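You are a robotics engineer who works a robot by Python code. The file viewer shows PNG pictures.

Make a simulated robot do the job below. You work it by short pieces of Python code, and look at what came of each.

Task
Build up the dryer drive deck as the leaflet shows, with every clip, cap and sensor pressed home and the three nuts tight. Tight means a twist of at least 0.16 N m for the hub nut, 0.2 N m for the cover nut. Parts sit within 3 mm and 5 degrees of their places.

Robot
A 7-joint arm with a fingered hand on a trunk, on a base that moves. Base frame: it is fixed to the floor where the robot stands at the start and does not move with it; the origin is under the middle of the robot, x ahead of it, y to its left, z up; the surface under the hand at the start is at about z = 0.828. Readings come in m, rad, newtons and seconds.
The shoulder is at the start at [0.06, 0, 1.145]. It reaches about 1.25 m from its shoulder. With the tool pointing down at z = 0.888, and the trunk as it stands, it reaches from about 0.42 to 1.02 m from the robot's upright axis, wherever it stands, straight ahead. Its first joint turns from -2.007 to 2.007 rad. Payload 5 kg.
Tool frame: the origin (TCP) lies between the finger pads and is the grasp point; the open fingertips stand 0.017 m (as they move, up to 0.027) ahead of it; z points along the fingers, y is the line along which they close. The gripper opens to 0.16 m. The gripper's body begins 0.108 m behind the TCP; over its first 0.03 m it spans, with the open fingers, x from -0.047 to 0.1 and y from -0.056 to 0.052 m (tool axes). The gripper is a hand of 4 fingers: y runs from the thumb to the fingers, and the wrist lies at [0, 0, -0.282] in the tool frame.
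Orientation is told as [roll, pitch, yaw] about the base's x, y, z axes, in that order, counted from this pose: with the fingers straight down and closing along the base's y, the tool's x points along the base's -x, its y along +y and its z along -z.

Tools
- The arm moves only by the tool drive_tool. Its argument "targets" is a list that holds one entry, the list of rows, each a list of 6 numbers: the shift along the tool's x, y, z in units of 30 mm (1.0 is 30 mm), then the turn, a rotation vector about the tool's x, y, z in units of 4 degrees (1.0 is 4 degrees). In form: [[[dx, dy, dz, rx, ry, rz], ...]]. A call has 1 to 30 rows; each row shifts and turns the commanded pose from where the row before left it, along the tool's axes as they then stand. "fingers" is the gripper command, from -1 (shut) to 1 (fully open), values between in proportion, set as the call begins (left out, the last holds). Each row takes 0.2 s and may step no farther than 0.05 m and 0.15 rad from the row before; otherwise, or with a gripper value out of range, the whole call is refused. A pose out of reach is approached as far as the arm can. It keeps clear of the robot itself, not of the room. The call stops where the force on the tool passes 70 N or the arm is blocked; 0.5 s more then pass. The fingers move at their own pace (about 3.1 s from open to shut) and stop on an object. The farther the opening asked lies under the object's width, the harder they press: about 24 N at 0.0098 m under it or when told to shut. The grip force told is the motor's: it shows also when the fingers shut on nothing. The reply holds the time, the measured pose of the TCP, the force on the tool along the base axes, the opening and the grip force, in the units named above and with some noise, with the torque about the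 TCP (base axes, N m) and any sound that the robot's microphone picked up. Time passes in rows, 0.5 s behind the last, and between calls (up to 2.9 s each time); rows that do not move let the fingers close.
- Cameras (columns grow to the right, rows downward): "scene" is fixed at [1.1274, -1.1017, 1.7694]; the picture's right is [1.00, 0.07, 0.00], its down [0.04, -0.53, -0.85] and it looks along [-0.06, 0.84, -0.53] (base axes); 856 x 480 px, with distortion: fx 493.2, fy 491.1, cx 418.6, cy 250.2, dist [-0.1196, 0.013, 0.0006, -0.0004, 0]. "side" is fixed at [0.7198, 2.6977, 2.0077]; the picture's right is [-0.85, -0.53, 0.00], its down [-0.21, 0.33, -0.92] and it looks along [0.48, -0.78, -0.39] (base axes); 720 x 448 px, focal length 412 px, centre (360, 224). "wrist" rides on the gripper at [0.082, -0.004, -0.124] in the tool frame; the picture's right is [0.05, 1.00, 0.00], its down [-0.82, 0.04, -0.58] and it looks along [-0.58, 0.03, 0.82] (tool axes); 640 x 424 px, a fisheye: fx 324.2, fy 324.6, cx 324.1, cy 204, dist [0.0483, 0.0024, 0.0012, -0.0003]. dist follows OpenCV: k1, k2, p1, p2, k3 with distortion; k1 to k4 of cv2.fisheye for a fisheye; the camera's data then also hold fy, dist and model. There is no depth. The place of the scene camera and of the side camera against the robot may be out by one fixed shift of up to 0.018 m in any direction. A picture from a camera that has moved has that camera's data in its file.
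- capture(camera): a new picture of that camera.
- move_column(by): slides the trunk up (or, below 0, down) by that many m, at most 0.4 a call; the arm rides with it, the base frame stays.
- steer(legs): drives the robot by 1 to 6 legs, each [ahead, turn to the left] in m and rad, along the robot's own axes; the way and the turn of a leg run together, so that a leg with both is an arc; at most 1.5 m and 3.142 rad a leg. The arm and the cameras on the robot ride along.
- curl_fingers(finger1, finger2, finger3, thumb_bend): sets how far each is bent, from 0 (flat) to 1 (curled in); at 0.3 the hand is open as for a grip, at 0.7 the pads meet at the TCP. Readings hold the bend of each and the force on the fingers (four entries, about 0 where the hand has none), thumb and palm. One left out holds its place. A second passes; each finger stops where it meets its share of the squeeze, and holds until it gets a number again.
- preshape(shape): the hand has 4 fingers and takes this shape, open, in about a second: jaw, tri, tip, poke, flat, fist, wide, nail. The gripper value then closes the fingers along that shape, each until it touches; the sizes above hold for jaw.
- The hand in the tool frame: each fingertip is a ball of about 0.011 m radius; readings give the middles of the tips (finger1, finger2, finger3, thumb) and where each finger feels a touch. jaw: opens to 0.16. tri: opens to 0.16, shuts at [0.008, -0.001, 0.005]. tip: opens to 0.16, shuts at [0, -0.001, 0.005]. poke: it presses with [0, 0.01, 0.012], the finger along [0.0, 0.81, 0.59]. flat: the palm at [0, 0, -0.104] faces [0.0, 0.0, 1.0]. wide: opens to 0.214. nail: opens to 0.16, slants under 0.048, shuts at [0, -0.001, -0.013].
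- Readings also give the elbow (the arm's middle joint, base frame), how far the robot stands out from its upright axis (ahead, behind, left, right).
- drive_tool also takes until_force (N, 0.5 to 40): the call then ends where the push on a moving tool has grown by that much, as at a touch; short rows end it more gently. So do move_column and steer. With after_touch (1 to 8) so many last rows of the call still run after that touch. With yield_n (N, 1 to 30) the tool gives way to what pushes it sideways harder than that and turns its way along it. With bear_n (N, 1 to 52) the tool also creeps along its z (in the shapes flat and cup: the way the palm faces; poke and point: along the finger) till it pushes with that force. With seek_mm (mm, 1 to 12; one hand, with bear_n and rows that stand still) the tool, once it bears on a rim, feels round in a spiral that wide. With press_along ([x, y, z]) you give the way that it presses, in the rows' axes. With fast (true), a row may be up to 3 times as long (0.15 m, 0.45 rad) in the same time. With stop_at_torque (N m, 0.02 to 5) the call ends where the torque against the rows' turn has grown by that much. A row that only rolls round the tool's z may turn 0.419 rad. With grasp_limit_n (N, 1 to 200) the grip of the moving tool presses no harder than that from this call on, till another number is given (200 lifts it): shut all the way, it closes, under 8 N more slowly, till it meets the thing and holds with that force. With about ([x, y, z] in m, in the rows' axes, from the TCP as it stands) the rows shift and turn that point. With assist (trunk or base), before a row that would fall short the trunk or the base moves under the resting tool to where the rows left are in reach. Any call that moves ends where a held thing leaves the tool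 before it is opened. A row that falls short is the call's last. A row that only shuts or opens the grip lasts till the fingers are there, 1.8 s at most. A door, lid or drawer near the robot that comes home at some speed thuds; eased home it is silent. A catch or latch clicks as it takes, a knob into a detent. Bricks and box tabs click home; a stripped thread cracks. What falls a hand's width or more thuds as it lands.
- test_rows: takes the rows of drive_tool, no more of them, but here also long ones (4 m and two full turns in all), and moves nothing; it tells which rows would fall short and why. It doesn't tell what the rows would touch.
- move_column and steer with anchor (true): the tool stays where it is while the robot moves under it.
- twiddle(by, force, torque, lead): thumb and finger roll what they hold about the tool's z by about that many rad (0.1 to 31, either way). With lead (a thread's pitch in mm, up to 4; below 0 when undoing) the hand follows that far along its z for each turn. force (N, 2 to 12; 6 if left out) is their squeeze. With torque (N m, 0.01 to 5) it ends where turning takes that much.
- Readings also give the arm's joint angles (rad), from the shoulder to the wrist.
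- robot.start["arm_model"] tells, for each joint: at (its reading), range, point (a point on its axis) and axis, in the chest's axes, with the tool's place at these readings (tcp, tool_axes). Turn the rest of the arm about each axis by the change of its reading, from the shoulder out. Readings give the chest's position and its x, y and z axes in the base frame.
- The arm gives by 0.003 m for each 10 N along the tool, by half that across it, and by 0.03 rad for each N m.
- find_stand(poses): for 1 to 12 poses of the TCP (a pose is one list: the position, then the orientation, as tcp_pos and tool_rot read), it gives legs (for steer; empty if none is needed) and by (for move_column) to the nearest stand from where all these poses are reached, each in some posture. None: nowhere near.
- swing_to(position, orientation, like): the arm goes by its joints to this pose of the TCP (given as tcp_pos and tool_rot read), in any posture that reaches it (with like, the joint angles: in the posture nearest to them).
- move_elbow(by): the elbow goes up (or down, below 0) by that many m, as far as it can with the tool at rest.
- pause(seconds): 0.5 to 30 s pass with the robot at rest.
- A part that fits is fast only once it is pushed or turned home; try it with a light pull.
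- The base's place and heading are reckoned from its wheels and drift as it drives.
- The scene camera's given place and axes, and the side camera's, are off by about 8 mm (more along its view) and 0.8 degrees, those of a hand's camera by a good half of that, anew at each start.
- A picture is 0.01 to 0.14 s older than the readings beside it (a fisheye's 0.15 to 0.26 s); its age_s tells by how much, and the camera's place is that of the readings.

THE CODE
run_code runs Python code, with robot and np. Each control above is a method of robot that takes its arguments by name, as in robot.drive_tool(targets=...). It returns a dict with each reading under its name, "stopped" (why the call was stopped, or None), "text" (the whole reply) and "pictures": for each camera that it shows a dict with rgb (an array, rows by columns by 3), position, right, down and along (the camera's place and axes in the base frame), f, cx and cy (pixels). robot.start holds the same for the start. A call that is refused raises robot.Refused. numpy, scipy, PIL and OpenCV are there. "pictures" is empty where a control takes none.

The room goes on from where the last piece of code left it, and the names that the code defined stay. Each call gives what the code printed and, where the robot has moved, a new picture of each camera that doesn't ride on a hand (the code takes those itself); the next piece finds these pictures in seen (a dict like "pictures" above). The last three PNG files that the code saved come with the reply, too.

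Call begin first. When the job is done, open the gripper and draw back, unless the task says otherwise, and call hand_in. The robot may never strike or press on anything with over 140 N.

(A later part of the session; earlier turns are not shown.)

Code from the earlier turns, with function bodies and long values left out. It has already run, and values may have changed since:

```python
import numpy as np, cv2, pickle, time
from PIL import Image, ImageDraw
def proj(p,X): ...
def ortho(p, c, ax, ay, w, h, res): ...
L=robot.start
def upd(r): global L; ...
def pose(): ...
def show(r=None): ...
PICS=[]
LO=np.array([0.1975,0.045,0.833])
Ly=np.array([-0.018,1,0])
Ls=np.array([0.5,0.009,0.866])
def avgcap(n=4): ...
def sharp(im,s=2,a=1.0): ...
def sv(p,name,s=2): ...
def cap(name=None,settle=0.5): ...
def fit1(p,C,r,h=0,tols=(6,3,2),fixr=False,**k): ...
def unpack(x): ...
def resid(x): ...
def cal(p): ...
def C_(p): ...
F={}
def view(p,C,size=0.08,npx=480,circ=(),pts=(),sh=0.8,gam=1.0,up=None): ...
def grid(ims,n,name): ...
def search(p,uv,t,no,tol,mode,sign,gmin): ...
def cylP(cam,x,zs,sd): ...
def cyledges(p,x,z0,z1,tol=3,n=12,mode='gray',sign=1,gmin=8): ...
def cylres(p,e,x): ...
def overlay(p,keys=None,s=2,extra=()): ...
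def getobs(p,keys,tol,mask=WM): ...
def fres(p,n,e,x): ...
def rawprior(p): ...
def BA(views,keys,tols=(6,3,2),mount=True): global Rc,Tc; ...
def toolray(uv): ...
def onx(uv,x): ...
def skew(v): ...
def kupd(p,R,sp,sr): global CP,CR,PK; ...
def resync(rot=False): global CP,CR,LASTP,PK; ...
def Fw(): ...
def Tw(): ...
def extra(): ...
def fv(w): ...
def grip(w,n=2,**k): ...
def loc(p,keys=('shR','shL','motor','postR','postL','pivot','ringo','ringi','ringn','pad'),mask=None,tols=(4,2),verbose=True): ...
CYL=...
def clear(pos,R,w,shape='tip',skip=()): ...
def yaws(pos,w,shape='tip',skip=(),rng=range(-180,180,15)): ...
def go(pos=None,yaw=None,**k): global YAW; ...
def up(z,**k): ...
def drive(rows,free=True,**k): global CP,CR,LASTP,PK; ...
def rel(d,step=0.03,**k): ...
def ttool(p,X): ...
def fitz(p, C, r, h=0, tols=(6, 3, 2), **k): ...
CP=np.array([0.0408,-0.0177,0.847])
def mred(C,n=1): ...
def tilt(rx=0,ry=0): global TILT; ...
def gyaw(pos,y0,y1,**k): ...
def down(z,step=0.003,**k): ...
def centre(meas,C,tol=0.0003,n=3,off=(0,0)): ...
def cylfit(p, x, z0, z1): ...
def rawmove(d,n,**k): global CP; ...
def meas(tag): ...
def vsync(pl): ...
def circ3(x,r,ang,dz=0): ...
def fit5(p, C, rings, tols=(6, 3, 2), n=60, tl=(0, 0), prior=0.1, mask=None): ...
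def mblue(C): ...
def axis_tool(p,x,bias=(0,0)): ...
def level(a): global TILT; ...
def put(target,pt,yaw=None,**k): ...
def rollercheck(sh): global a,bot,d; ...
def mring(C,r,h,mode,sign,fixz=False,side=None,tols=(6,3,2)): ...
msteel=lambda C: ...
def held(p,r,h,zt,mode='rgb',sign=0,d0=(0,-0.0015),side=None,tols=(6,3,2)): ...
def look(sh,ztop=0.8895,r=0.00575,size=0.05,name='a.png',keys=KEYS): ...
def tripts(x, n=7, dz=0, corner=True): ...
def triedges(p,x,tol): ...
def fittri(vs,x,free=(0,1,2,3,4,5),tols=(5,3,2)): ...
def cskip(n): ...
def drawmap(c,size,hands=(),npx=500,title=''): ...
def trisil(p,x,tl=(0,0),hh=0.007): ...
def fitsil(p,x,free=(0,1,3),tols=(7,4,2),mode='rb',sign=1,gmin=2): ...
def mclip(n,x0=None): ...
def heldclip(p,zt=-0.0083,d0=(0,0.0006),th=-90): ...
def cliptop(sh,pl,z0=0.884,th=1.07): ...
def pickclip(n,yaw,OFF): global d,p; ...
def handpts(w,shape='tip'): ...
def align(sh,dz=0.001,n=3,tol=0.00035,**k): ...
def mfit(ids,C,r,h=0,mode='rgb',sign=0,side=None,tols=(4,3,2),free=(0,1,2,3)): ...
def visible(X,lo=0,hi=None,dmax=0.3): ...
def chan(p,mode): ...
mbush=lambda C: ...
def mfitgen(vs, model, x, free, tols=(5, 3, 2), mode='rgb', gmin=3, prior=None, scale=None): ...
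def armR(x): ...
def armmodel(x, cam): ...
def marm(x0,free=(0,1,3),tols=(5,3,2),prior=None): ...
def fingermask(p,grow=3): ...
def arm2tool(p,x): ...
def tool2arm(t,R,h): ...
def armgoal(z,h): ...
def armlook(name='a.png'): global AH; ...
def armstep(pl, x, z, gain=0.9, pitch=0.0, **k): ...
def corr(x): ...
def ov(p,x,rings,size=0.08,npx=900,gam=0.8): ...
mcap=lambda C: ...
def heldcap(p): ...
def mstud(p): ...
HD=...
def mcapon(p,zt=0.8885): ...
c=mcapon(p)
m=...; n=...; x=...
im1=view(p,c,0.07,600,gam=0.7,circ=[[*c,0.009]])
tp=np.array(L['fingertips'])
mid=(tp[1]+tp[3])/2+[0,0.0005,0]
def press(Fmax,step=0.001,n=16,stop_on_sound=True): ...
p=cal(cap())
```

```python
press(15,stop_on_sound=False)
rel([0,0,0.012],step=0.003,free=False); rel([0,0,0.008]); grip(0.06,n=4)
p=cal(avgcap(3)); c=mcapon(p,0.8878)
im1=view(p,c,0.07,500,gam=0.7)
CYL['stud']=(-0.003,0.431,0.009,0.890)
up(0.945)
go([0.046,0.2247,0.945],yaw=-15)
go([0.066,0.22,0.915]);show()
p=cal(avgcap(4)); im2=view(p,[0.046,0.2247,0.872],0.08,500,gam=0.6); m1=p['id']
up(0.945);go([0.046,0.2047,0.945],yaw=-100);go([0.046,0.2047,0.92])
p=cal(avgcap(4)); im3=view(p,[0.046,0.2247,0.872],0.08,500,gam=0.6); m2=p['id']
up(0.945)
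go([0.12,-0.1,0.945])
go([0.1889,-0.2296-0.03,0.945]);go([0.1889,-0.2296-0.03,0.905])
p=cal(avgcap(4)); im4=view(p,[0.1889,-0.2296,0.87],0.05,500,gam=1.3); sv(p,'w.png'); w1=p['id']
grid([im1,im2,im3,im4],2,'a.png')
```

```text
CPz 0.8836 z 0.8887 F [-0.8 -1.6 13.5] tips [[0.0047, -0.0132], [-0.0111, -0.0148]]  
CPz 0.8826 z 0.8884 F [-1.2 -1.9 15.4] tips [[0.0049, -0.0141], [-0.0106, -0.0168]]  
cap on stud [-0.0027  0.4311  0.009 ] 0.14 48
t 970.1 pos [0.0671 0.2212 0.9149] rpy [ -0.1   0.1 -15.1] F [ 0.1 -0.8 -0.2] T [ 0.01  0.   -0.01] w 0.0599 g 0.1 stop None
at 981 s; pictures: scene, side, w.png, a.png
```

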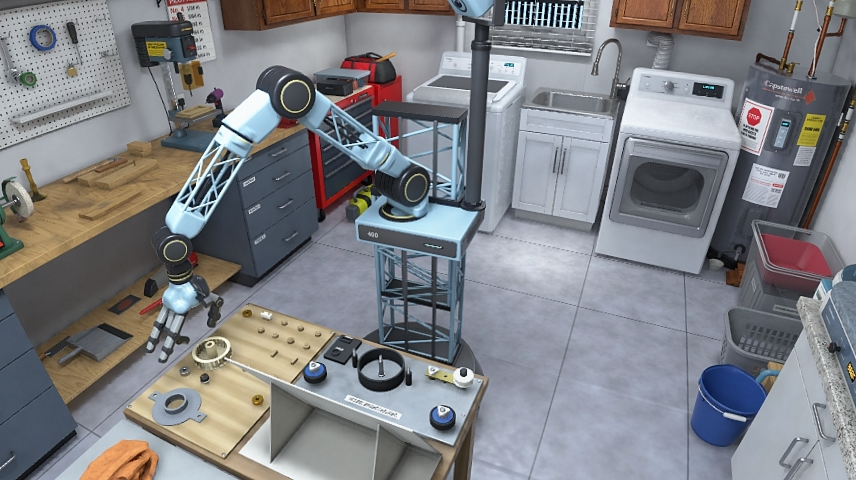

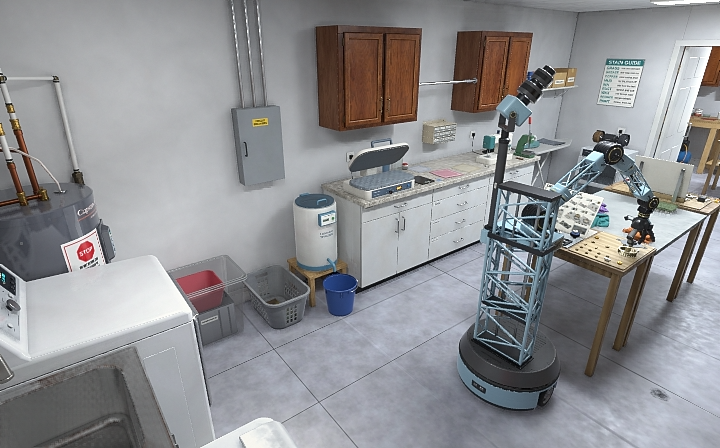

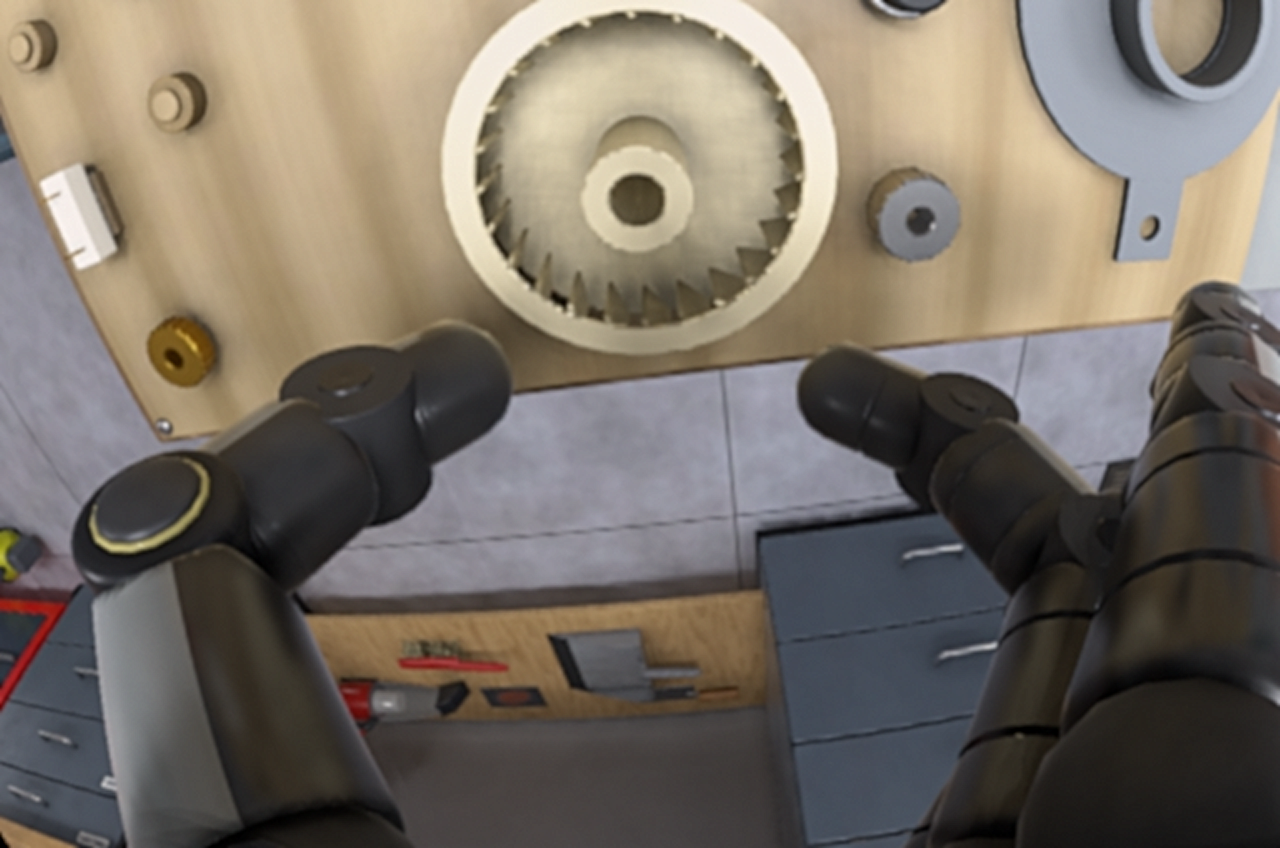

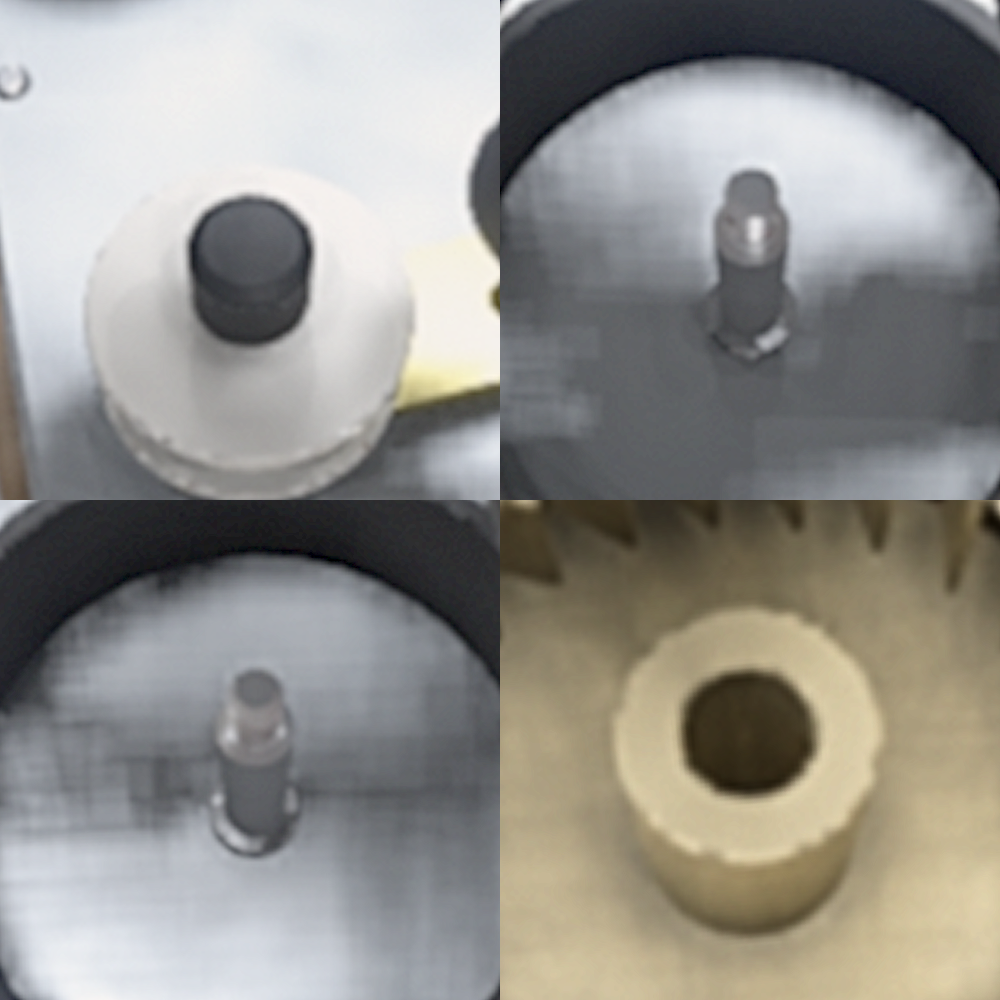

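```python
x=mfit([w1],F['hub'],0.013,mode='gray',sign=-1,side='far',free=(0,1,3))
x2=mfit([w1],F['hub'],0.0065,mode='gray',sign=1,free=(0,1,3))
up(0.93)
upd(robot.preshape(shape='tip')); grip(0.042,n=3)
yaws([0.1889,-0.2296,0.870],0.042,'tip',skip=('hub','wheel'),rng=range(-180,105,15))
yaws([0.046,0.2247,0.877],0.042,'tip',skip=('motor','ring','collar'),rng=range(-180,105,15))
go([0.1889,-0.2296,0.93],yaw=-100); go(None,yaw=0); 
go([0.1889,-0.2296,0.90]); show()
mhub=lambda C:mring(F['hub'],0.0065,0,'gray',1,fixz=True,tols=(5,3,2))
p,d=centre(mhub,None,tol=0.0005,off=(0,-0.001),n=2); sv(p,'w.png'); w2=p['id']
x=mfit([w1,w2],F['hub'],0.0065,mode='gray',sign=1)
```

```text
[ 189.16 -229.82  875.11   12.88] 0.17 28
[ 189.05 -229.94  875.11    6.43] 0.14 48
-180:56 -165:43 -150:24 -135:13 -120:12 -105:16 -90:6(stat) -75:4(stat) -60:10 -45:4(stat) -30:5(stat) -15:16 0:22 15:17 30:19 45:34 60:33 75:31 90:33
-180:9 -165:-1(postR) -150:4(postR) -135:11 -120:20 -105:32 -90:34 -75:32 -60:36 -45:26 -30:7(postL) -15:-2(postL) 0:9 15:-0(postL) 30:4(postL) 45:16 60:31 75:52 90:64
t 990.5 pos [ 0.1889 -0.229   0.9003] rpy [-0.2  0.2 -0.2] F [-0.2  0.3  0.7] T [ 0.03 -0.02 -0.03] w 0.0424 g 0.2 stop None
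r 6.63 in tool [ 0.68 -0.82 25.29] world [ 0.1885 -0.2298  0.8751] 0.24 48
r 6.61 in tool [-0.29 -0.25 25.19] world [ 0.1888 -0.2297  0.8751] 0.17 48
[ 189.01 -229.87  874.96    6.49] 0.26 96
at 992 s; pictures: scene, side, w.png
```

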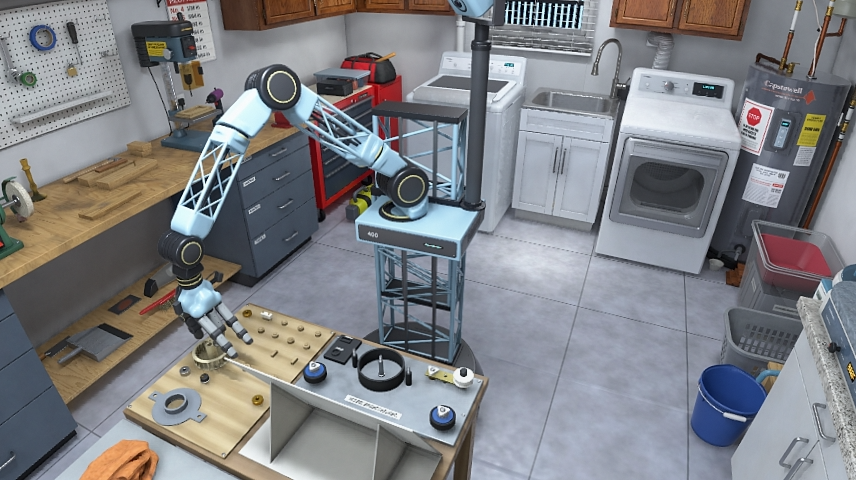

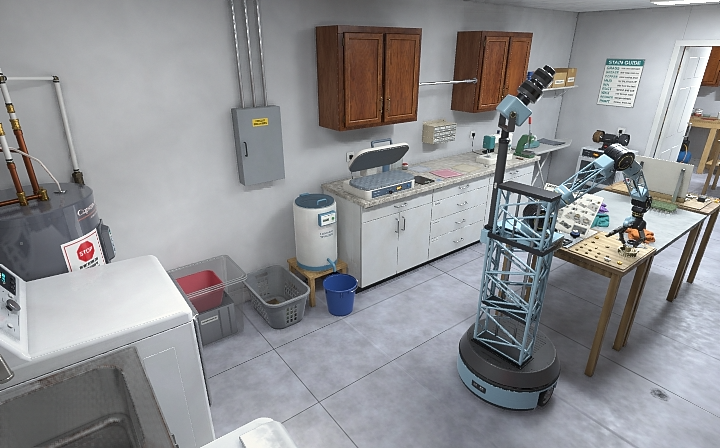

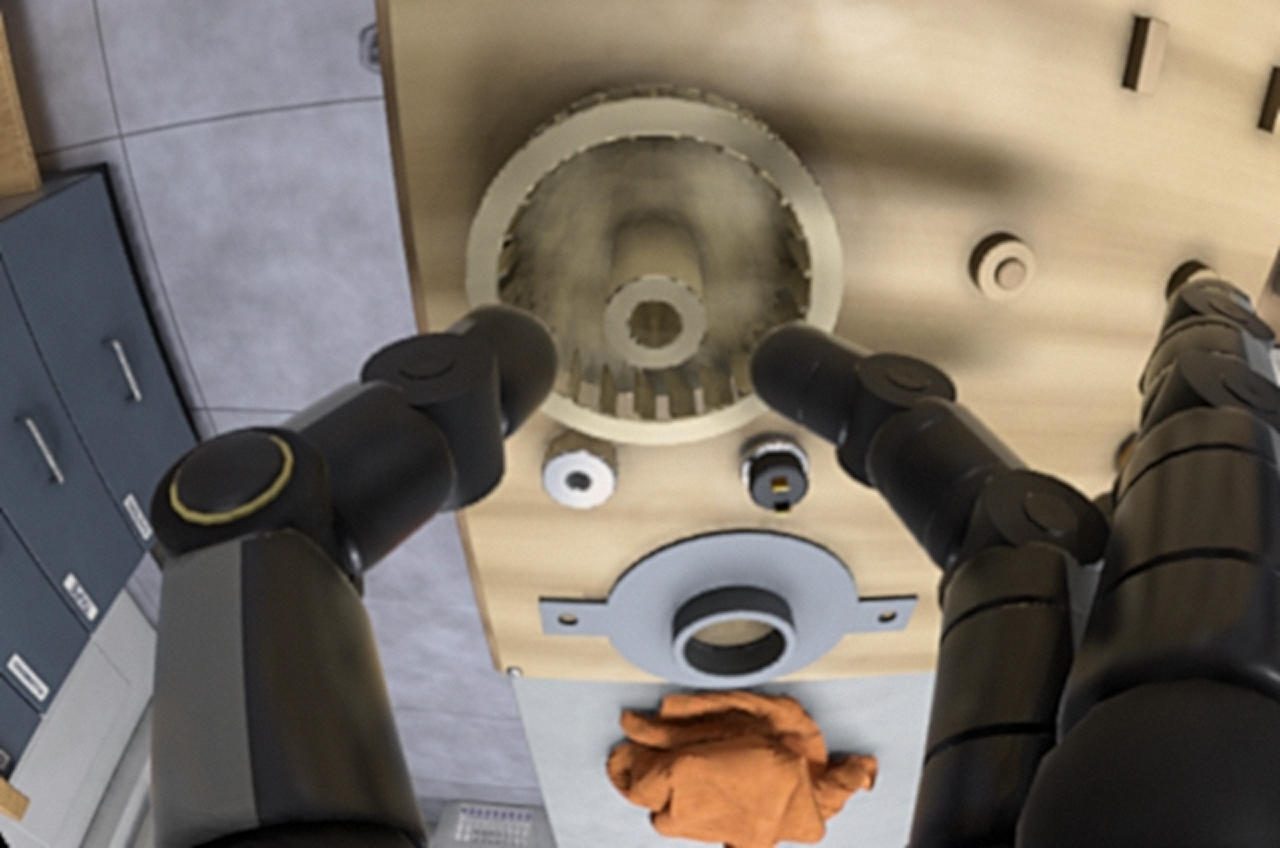

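```python
xr=mfit([w1,w2],[0.189,-0.2298,0.858],0.049,mode='rgb',sign=0,side='far',tols=(6,3,2))
xi=mfit([w1,w2],[0.189,-0.2298,0.858],0.040,mode='gray',sign=1,tols=(6,3,2))
grip(0.036,n=2)
r=down(0.885,0.004); p,d=centre(mhub,None,tol=0.0004,off=(0,-0.001),n=3)
r=down(0.8735,0.002,until_force=2.5); show(); extra()
p,d=centre(mhub,None,tol=0.0004,off=(0,-0.001),n=3)
pref=cal(avgcap(3)); sv(pref,'w.png'); extra()
```

```text
[ 189.01 -230.16  856.38   51.99] 0.22 66
[ 189.   -230.09  856.52   42.91] 0.29 85
r 6.57 in tool [ 0.01 -0.7  10.85] world [ 0.1889 -0.2296  0.8751] 0.16 48
t 996.8 pos [ 0.1887 -0.2278  0.8739] rpy [-0.1  0.2 -0.2] F [ 0.5 -0.4  0. ] T [ 0.   -0.01 -0.03] w 0.0347 g 0.0 stop None
    finger forces: [0.0, 0.0, 0.0, 0.1, 0.1, 0.0] | fingertips: [[0.0298, 0.1222, -0.0129], [0.0006, 0.0287, 0.0069], [-0.0289, 0.1252, -0.0146], [-0.0005, -0.0318, 0.0049]]
r 6.63 in tool [-0.46 -1.42 -1.31] world [ 0.1895 -0.2294  0.8751] 0.28 48
r 6.67 in tool [-0.5  -1.45 -1.22] world [ 0.1897 -0.2296  0.8751] 0.24 48
r 6.67 in tool [-0.5  -1.45 -1.22] world [ 0.19   -0.2298  0.8751] 0.23 48
    finger forces: [0.0, 0.0, 0.0, 0.1, 0.0, 0.1] | fingertips: [[0.0298, 0.1222, -0.0129], [0.0006, 0.0287, 0.0069], [-0.0289, 0.1252, -0.0146], [-0.0005, -0.0318, 0.0049]]
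at 1000 s; pictures: scene, side, w.png
```

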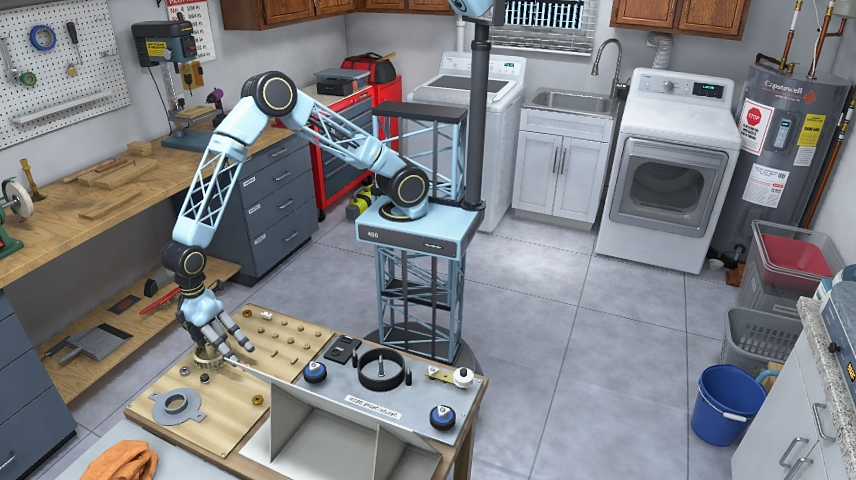

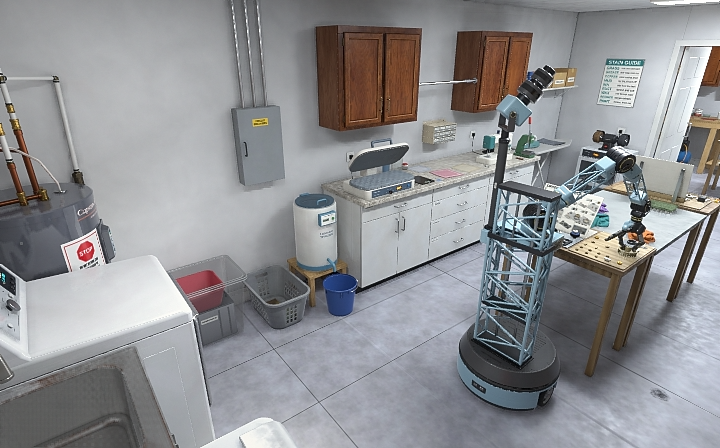

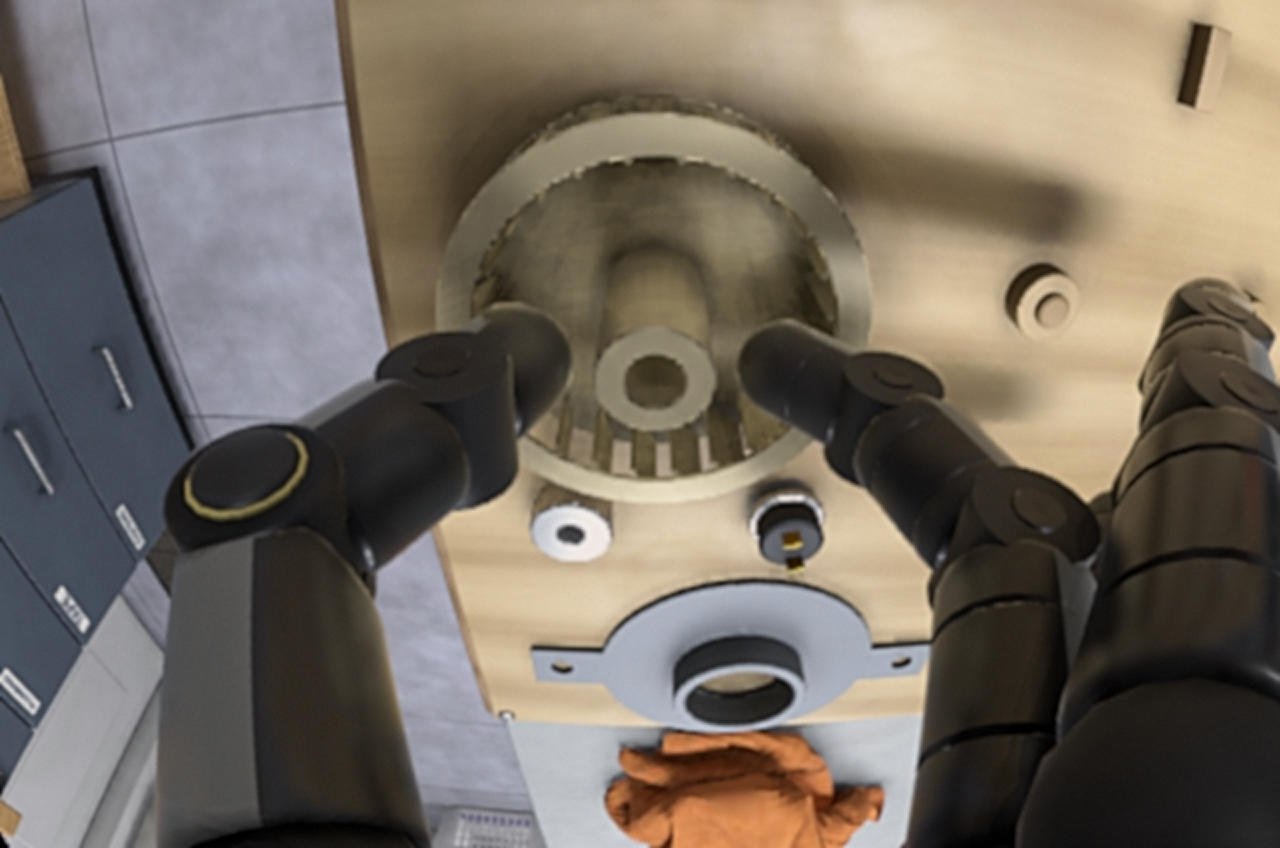

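```python
def mwheel(p,C=None,pr=0.1):
    C=p['t']+p['Rt']@[0,-0.0015,-0.0013] if C is None else C
    x,m,n=fit5(p,C,[(0.0065,0,'gray',1,None),(0.052,-0.0186,'rgb',0,'far2'),(0.0429,-0.0186,'gray',1,'near2')],tols=(4,3,2),prior=pr)
    a=axis_tool(p,x);d=ttool(p,x[:3]);print('wheel top in tool',(d*1000).round(2),'axis',a.round(4),round(m,2),n,'world tilt',np.degrees(x[3:]).round(2));return x,d,a
xr,dr,ar=mwheel(pref)
drive([[0]*6]*7,fingers=-1,grasp_limit_n=16,free=False); show(); extra()
rel([0,0,0.02],step=0.004); upd(robot.pause(seconds=0.8)); show(); extra()
p=cal(avgcap(3)); x,d,a=mwheel(p)
RG=[(0.0065,0),(0.052,-0.0186),(0.0429,-0.0186)]
grid([ov(pref,xr,RG,size=0.13,npx=700),ov(p,x,RG,size=0.13,npx=700)],2,'a.png')
```

```text
wheel top in tool [ 0.63 -0.3  -2.42] axis [ 0.0017  0.002  -1.    ] 0.25 101 world tilt [-0.23 -0.07]
t 1002.1 pos [ 0.1894 -0.2296  0.8725] rpy [-0.1  0.1 -0.2] F [-0.2  0.   0. ] T [ 0.02 -0.02  0.01] w 0.021 g 16.0 stop None
    finger forces: [0.1, 15.2, 0.1, 0.0, 15.0, 0.0] | fingertips: [[0.0299, 0.1023, 0.0013], [0.0006, 0.0214, 0.0061], [-0.0298, 0.0954, 0.0044], [0.0002, -0.0217, 0.0043]] | touch: [-, [0.0018, 0.0137, 0.006], -, [0.001, -0.0133, 0.005]]
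t 1004.4 pos [ 0.1901 -0.2286  0.892 ] rpy [-0.1  0.1 -0.2] F [ 0.8 -0.4 -1.2] T [0.   0.02 0.  ] w 0.021 g 16.6 stop None
    finger forces: [0.0, 15.2, 0.1, 0.0, 14.9, 0.0] | fingertips: [[0.0299, 0.1023, 0.0013], [0.0006, 0.0214, 0.0061], [-0.0306, 0.094, 0.0054], [0.0002, -0.0217, 0.0043]] | touch: [-, [0.0016, 0.0131, 0.0066], -, [0.0012, -0.0131, 0.0048]]
wheel top in tool [ 0.97  0.7  -3.1 ] axis [ 0.006   0.0208 -0.9998] 0.3 102 world tilt [-1.31 -0.26]
at 1005 s; pictures: scene, side, a.png
```

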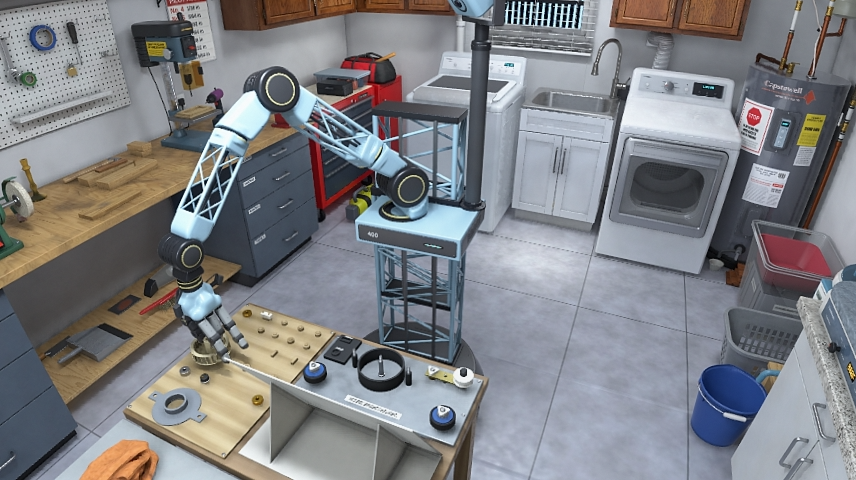

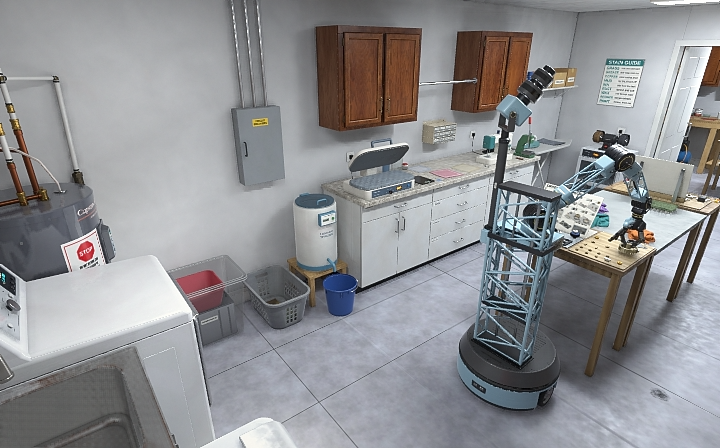

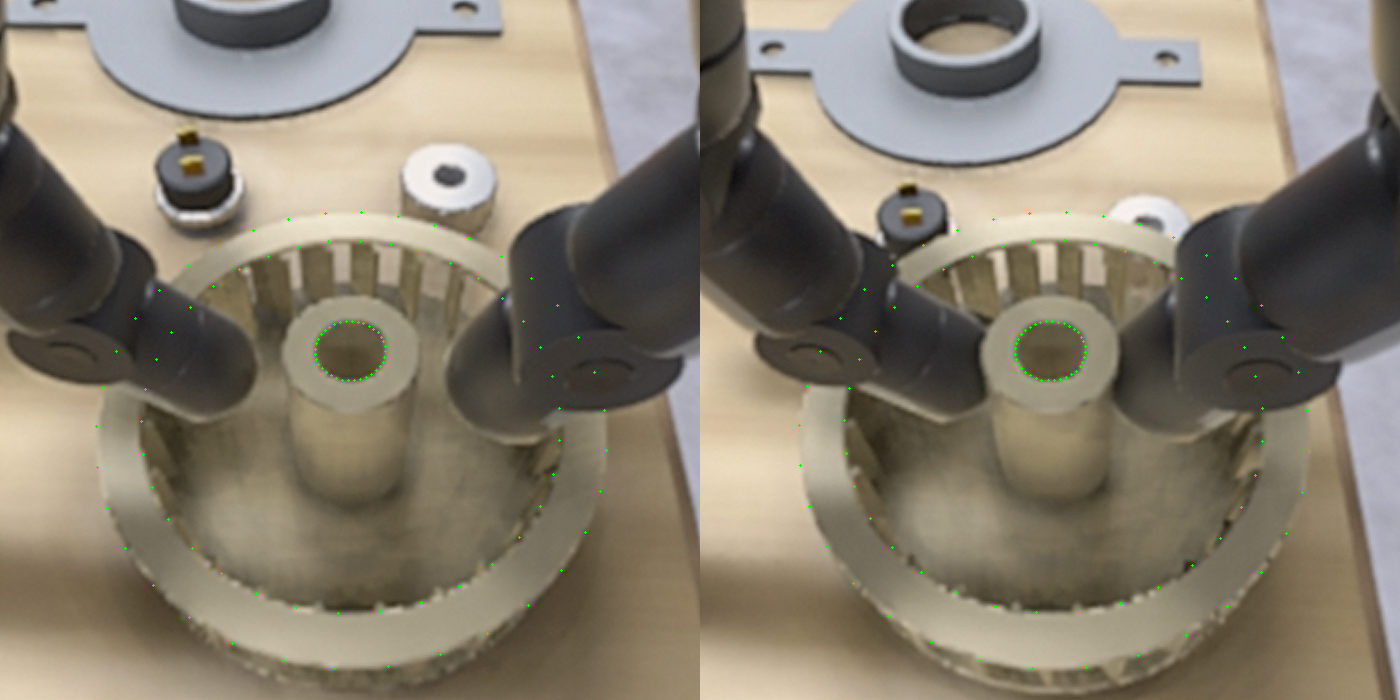

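```python
for k in('wheel','hub'): CYL.pop(k,None)
a=np.array([0.005,0.019,-1]);a/=np.linalg.norm(a);level(a)
HD=np.array([0.0006,0.00065,-0.0027])-0.047*a
up(0.965)
go([0.08,-0.05,0.965],yaw=45)
put([*F['motor'][:2],0.92],HD,yaw=90); put([*F['motor'][:2],0.903],HD); show(); extra()
p=cal(avgcap(2)); sv(p,'w.png'); x,d,a2=mwheel(p,p['t']+p['Rt']@[0.0006,0.00065,-0.0027])
_=look('motor',ztop=0.897,r=0.004,size=0.16,keys=('postR','rolR','ringn','rolL'))
```

```text
t 1011.1 pos [0.0458 0.2262 0.949 ] rpy [ 1.3  0.1 90.1] F [-0.6 -0.  -0.7] T [ 0.   -0.01  0.  ] w 0.021 g 16.0 stop None
    finger forces: [0.1, 14.9, 0.1, 0.1, 14.8, 0.1] | fingertips: [[0.0299, 0.1023, 0.0013], [0.0006, 0.0214, 0.0061], [-0.0306, 0.094, 0.0054], [0.0002, -0.0217, 0.0043]] | touch: [-, [0.0006, 0.0136, 0.006], -, [0.0025, -0.0132, 0.0038]]
wheel top in tool [ 1.4   0.69 -3.49] axis [ 0.0026  0.0296 -0.9996] 0.22 96 world tilt [ 0.05 -0.45]
loc [-0.59  0.32 -0.28 -0.3   0.44  1.48] [('ringn', 10), ('rolL', 43)]
part-post [-1.01  0.91  7.58] in tool [ 1.26 -1.42 51.84] tool-CP [-0.55  0.41  0.02]
at 1012 s; pictures: scene, side, w.png, a.png
```

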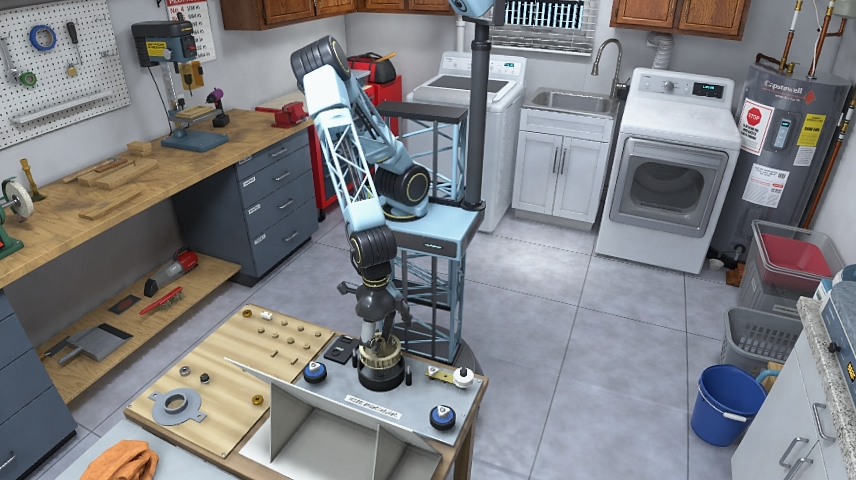

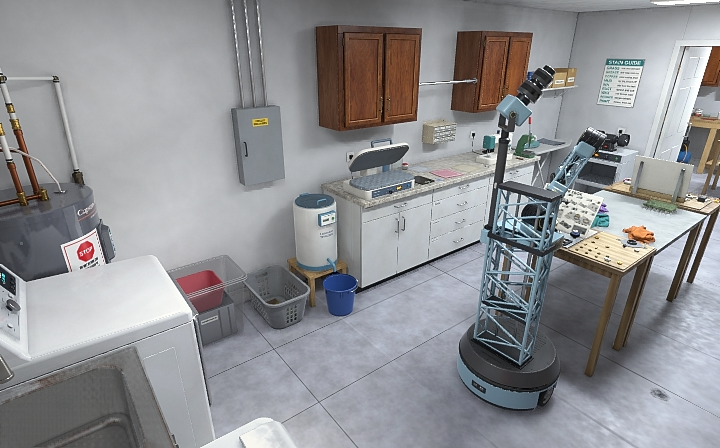

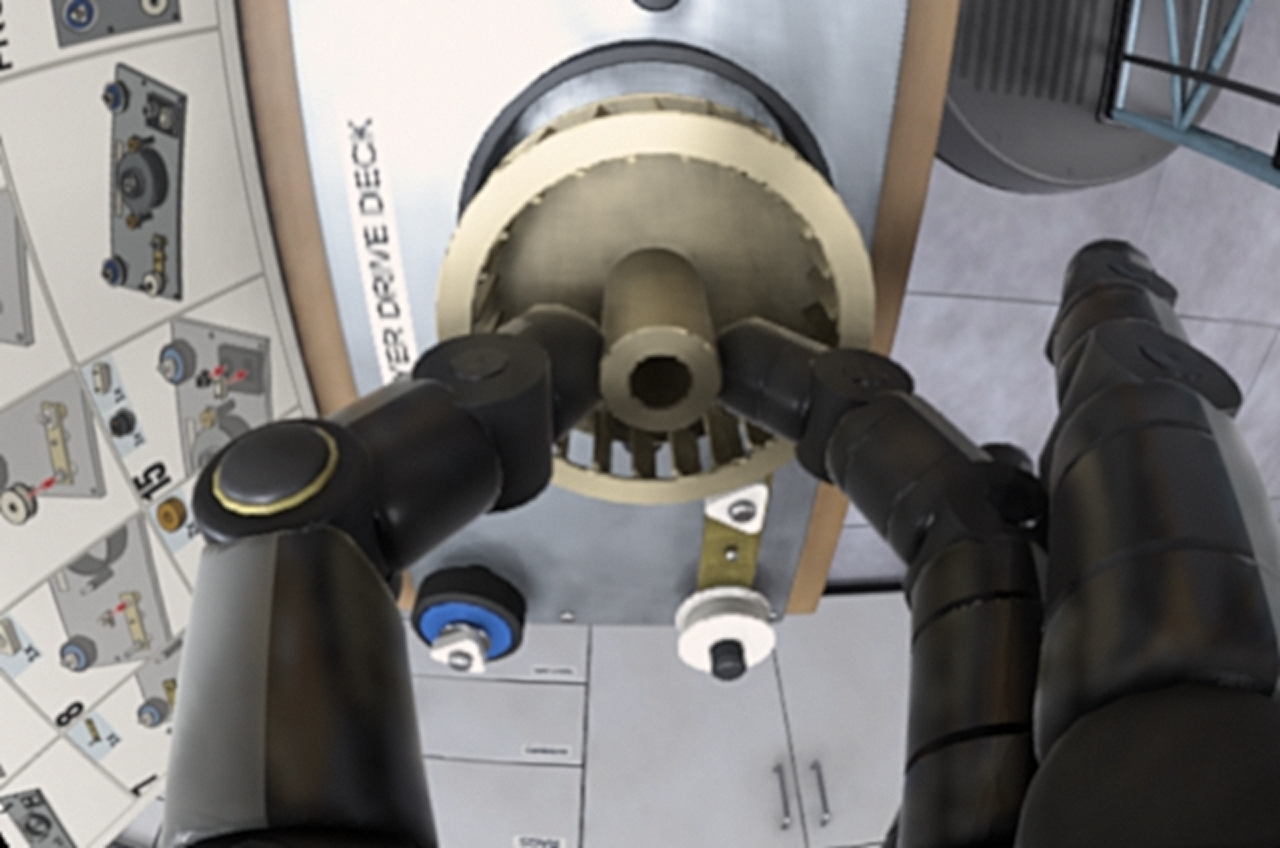

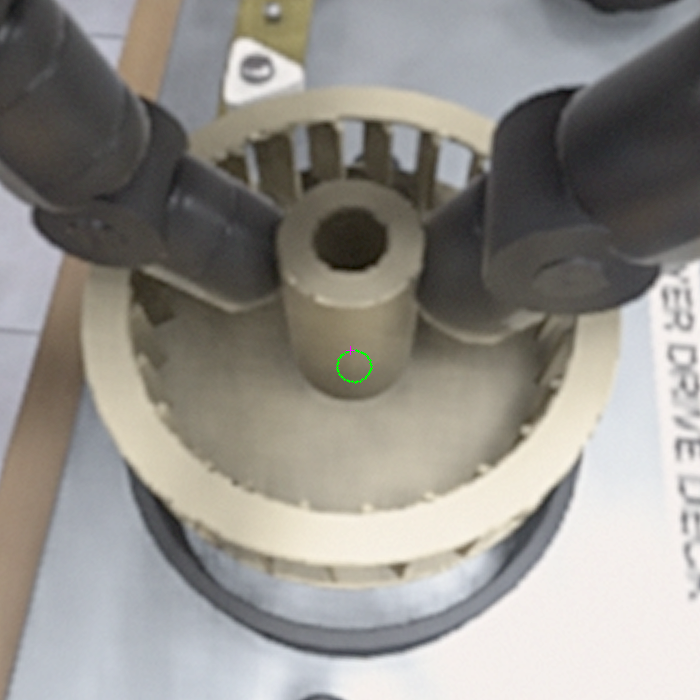

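```python
HD=np.array([0.00075,-0.00065,0.0443])
rel([0.0005,-0.0005,-0.002])
for i in range(14):
    r=rel([0,0,-0.006],step=0.002,until_force=4,free=False); show()
    if r['stopped'] or np.linalg.norm(Fw())>5 or CP[2]<0.876: break
extra()
print('bottom z',CP[2]-0.0443)
p=cal(avgcap(2)); sv(p,'w.png'); x,d,a2=mwheel(p,p['t']+p['Rt']@[0.0006,0.00065,-0.0027])
```

```text
t 1013.6 pos [0.0464 0.2253 0.9406] rpy [ 1.3  0.1 90.1] F [-0.3 -0.7 -2. ] T [-0.02  0.    0.04] w 0.021 g 15.9 stop None
t 1014.8 pos [0.0467 0.2256 0.9329] rpy [ 1.3  0.1 90.1] F [-0.   0.3 -0.3] T [ 0.02 -0.02  0.  ] w 0.021 g 16.5 stop None
t 1016.0 pos [0.0469 0.2253 0.9279] rpy [ 1.3  0.1 90.1] F [-0.4  0.1 -0.5] T [ 0.02 -0.02 -0.01] w 0.021 g 16.1 stop None
t 1017.2 pos [0.0471 0.2238 0.921 ] rpy [ 1.3  0.1 90.1] F [ 0.3 -0.8 -0.4] T [-0.01 -0.01 -0.01] w 0.021 g 15.9 stop None
t 1018.4 pos [0.0456 0.2255 0.9162] rpy [ 1.3  0.1 90.1] F [-0.3  0.1 -0.5] T [0.03 0.   0.  ] w 0.021 g 16.4 stop None
t 1019.5 pos [0.0469 0.225  0.9097] rpy [ 1.3  0.1 90.1] F [ 0.1 -1.   0.1] T [ 0.01 -0.03  0.03] w 0.021 g 15.7 stop None
t 1021.0 pos [0.0456 0.2258 0.9038] rpy [ 1.3  0.1 90.1] F [ 0.6  0.2 -0.4] T [0. 0. 0.] w 0.021 g 15.8 stop None
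t 1022.3 pos [0.0465 0.2259 0.898 ] rpy [ 1.3  0.1 90.1] F [ 0.1 -1.  -0.5] T [-0.03 -0.    0.01] w 0.021 g 16.3 stop None
t 1023.5 pos [0.0469 0.2245 0.8919] rpy [ 1.3  0.1 90.1] F [ 0.2  0.4 -0.7] T [ 0.03 -0.01  0.  ] w 0.021 g 16.1 stop None
t 1024.6 pos [0.0453 0.2259 0.8871] rpy [ 1.3  0.1 90.1] F [ 1.4  0.6 -0.5] T [ 0.03 -0.02 -0.03] w 0.0211 g 16.0 stop None
t 1025.7 pos [0.0438 0.226  0.8789] rpy [ 1.3  0.1 90.1] F [ 0.  -0.9  0.4] T [0.02 0.03 0.03] w 0.021 g 16.0 stop None
STOP stopped in row 3: the force on the tool changed by as much as was asked; the commanded pose now lies on the row's line, as far along as the tool got
t 1026.8 pos [0.0437 0.226  0.8787] rpy [ 1.3  0.1 90.1] F [0.5 0.1 2.2] T [-0.03 -0.   -0.01] w 0.0211 g 16.2 stop stopped in row 3: the force on the tool changed by as much as was asked; the commanded pose now lies on the row's line, as far along as the tool got
    finger forces: [0.0, 15.5, 0.0, 0.0, 15.5, 0.0] | fingertips: [[0.0299, 0.1023, 0.0013], [0.0002, 0.0194, 0.0051], [-0.0306, 0.094, 0.0054], [0.0002, -0.0217, 0.0043]] | touch: [-, [0.0028, 0.0131, 0.0057], -, [0.0022, -0.0132, 0.0037]] | stopped in row 3: the force on the tool changed by as much as was asked; the commanded pose now lies on the row's line, as far along as the tool got
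bottom z 0.8344
wheel top in tool [ 2.03  0.25 -3.41] axis [ 0.0151  0.0223 -0.9996] 0.15 83 world tilt [ 0.76 -0.05]
at 1027 s; pictures: scene, side, w.png
```

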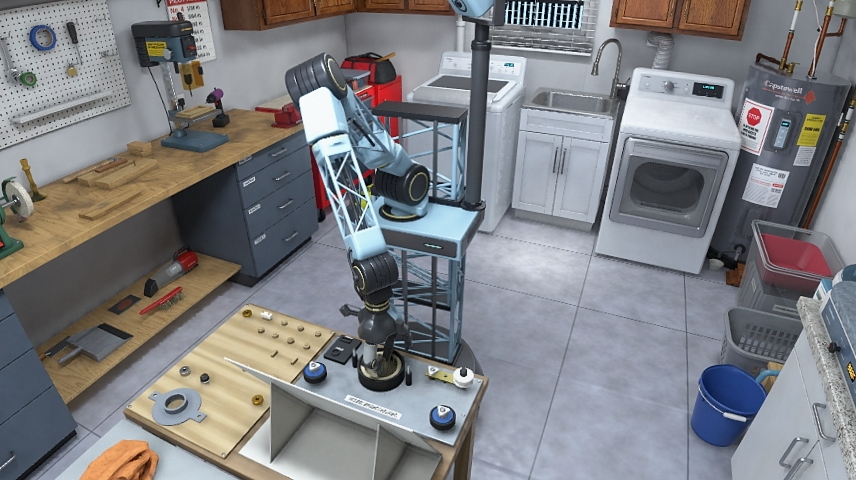

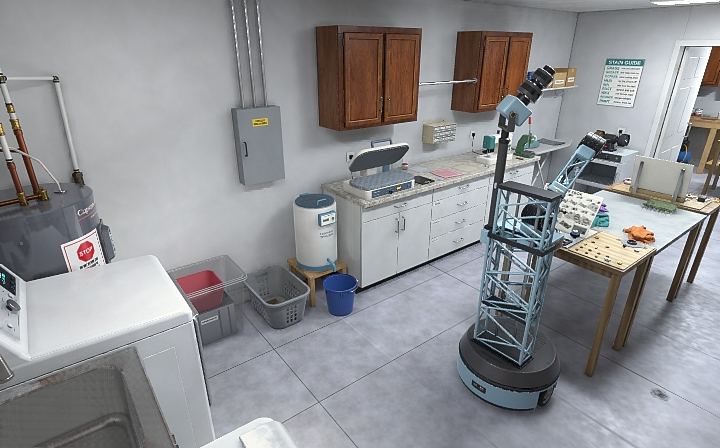

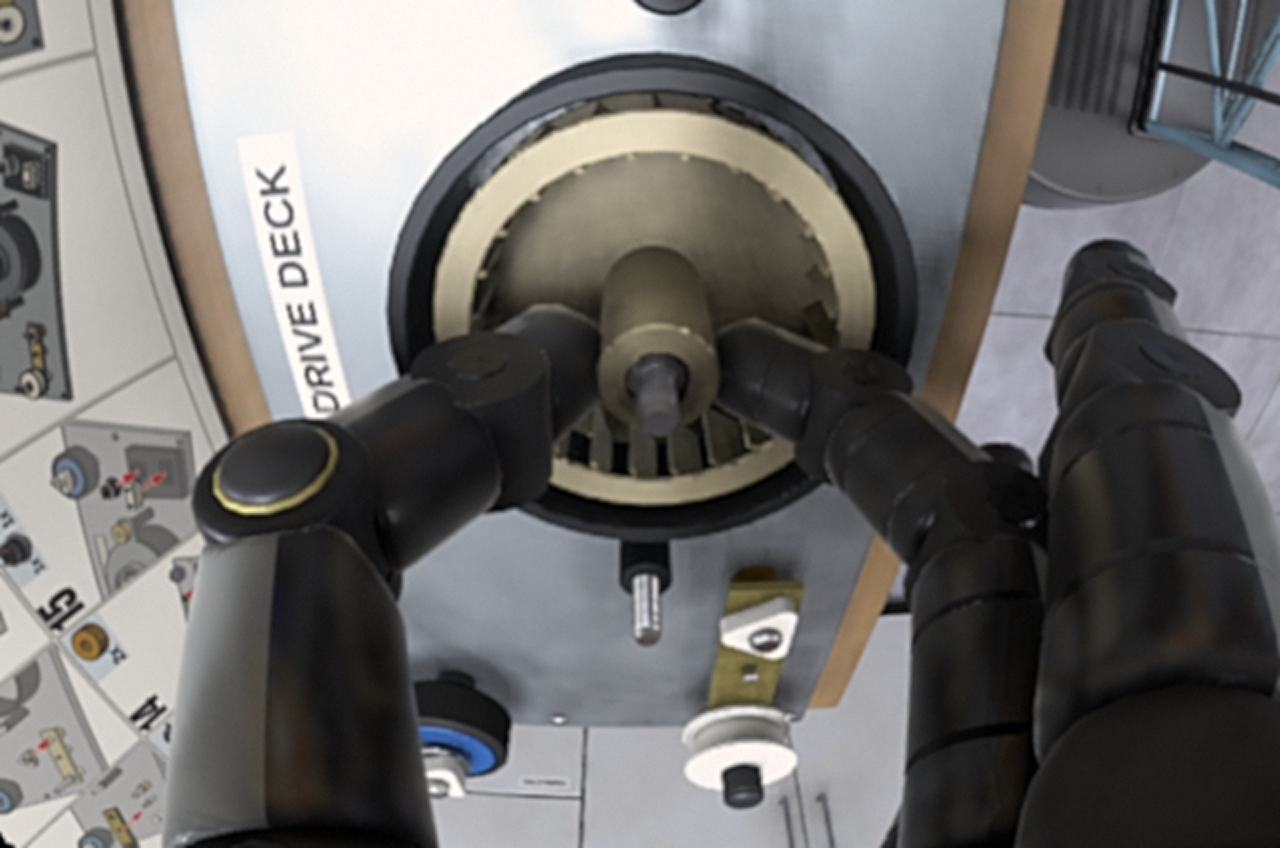

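```python
grip(0.038,n=4,grasp_limit_n=200,free=False); show(); extra()
rel([0,0,0.035],step=0.006); tilt(); go([CP[0],CP[1],0.925]); 
p=cal(avgcap(2)); x,d,a2=mwheel(p,np.r_[F['motor'][:2],0.882]); print(x)
CYL['hub']=(F['motor'][0],F['motor'][1],0.013,0.883)
print(LO,Ly,Ls)
# pictures that saw the leaflet best
cands=[]
for q in PICS:
    for nm,(a_,s_) in {'12':(0.05,0.115),'15':(0.27,0.04)}.items():
        X=LO+Ly*a_+Ls*s_;v=X-q['position'];D=np.linalg.norm(v);uv=proj(q,X[None])[0]
        if 40<uv[0]<600 and 30<uv[1]<400 and v@q['along']>0: cands.append((nm,round(D,3),q['id'],uv.round()))
for nm in('12','15'): print(sorted([c for c in cands if c[0]==nm],key=lambda c:c[1])[:8])
```

```text
t 1029.2 pos [0.0453 0.2266 0.8807] rpy [ 1.3  0.1 90.1] F [-0.4 -0.1 -0.1] T [-0.01 -0.   -0.01] w 0.0382 g 0.0 stop None
    finger forces: [0.1, 0.0, 0.0, 0.0, 0.0, 0.1] | fingertips: [[0.0295, 0.1253, -0.0151], [0.0001, 0.0282, 0.0055], [-0.0297, 0.1239, -0.0141], [0.0007, -0.032, 0.0039]]
wheel top in tool [ 1.57  1.12 41.24] axis [ 0.0108 -0.0008 -0.9999] 0.13 89 world tilt [ 0.65 -0.01]
[ 0.0449  0.224   0.8834  0.0113 -0.0002]
[0.1975 0.045  0.833 ] [-0.018  1.     0.   ] [0.5   0.009 0.866]
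[('12', np.float64(0.136), 58, array([51., 63.])), ('12', np.float64(0.146), 60, array([81., 56.])), ('12', np.float64(0.161), 130, array([ 44., 305.])), ('12', np.float64(0.167), 129, array([ 57., 289.])), ('12', np.float64(0.168), 128, array([ 55., 283.])), ('12', np.float64(0.185), 142, array([307., 328.])), ('12', np.float64(0.186), 131, array([ 96., 234.])), ('12', np.float64(0.218), 3, array([294., 254.]))]
[('15', np.float64(0.216), 196, array([ 73., 190.])), ('15', np.float64(0.225), 195, array([ 88., 177.])), ('15', np.float64(0.226), 193, array([ 90., 177.])), ('15', np.float64(0.227), 194, array([ 90., 176.])), ('15', np.float64(0.235), 69, array([115., 206.])), ('15', np.float64(0.236), 70, array([112., 208.])), ('15', np.float64(0.241), 107, array([192., 320.])), ('15', np.float64(0.246), 140, array([185., 314.]))]
at 1032 s; pictures: scene, side
```

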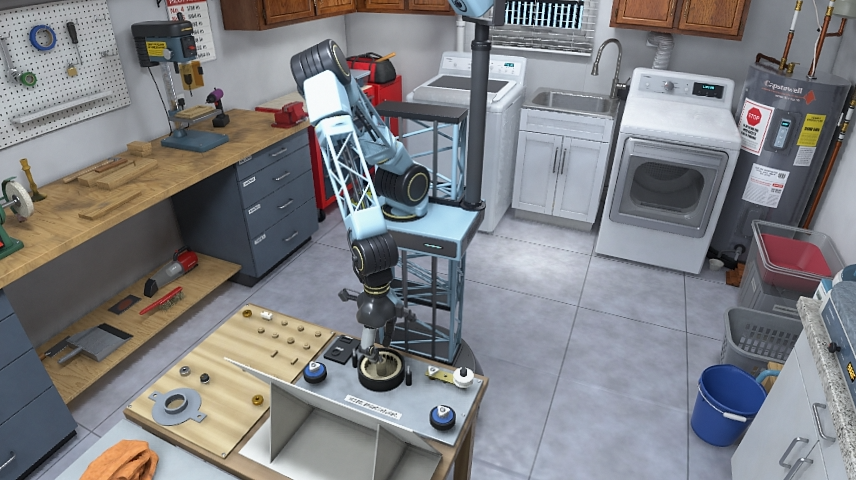

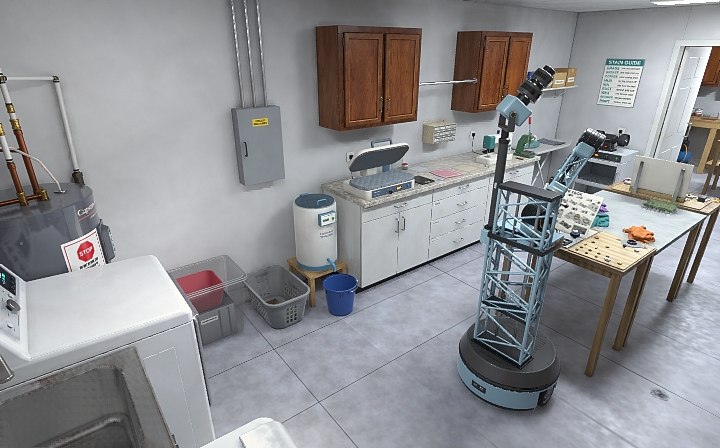

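```python
for i in range(0,14): print(i,PICS[i]['position'].round(3),PICS[i]['along'].round(2))
ims=[]
for i in (1,2,3,4,5,6):
    q=cal(PICS[i]) if 'CP' in PICS[i] else PICS[i]
    ims.append(sharp(ortho(q,LO+Ly*0.21+Ls*0.15,-Ly,-Ls,0.44,0.32,0.0007),1.0,0.8))
grid(ims,2,'a.png')
```

```text
0 [ 0.009 -0.03   1.392] [ 0.57  0.07 -0.82]
1 [-0.022  0.194  1.256] [ 0.71  0.03 -0.7 ]
2 [-0.012  0.195  1.12 ] [ 0.77  0.03 -0.64]
3 [0.103 0.108 1.089] [ 0.57  0.03 -0.82]
4 [0.103 0.254 1.088] [ 0.57  0.03 -0.82]
5 [0.104 0.392 1.088] [ 0.58  0.03 -0.81]
6 [0.152 0.391 1.173] [ 0.58  0.03 -0.81]
7 [0.156 0.249 1.172] [ 0.57  0.03 -0.82]
8 [0.154 0.109 1.176] [ 0.58  0.03 -0.82]
9 [ 0.28  -0.142  1.105] [ 0.17  0.03 -0.98]
10 [ 0.15  -0.143  1.105] [ 0.18  0.03 -0.98]
11 [ 0.008 -0.146  1.106] [ 0.18  0.03 -0.98]
12 [-0.026  0.09   1.099] [ 0.35  0.03 -0.94]
13 [-0.027  0.235  1.102] [ 0.35  0.03 -0.94]
at 1032 s; pictures: a.png
```

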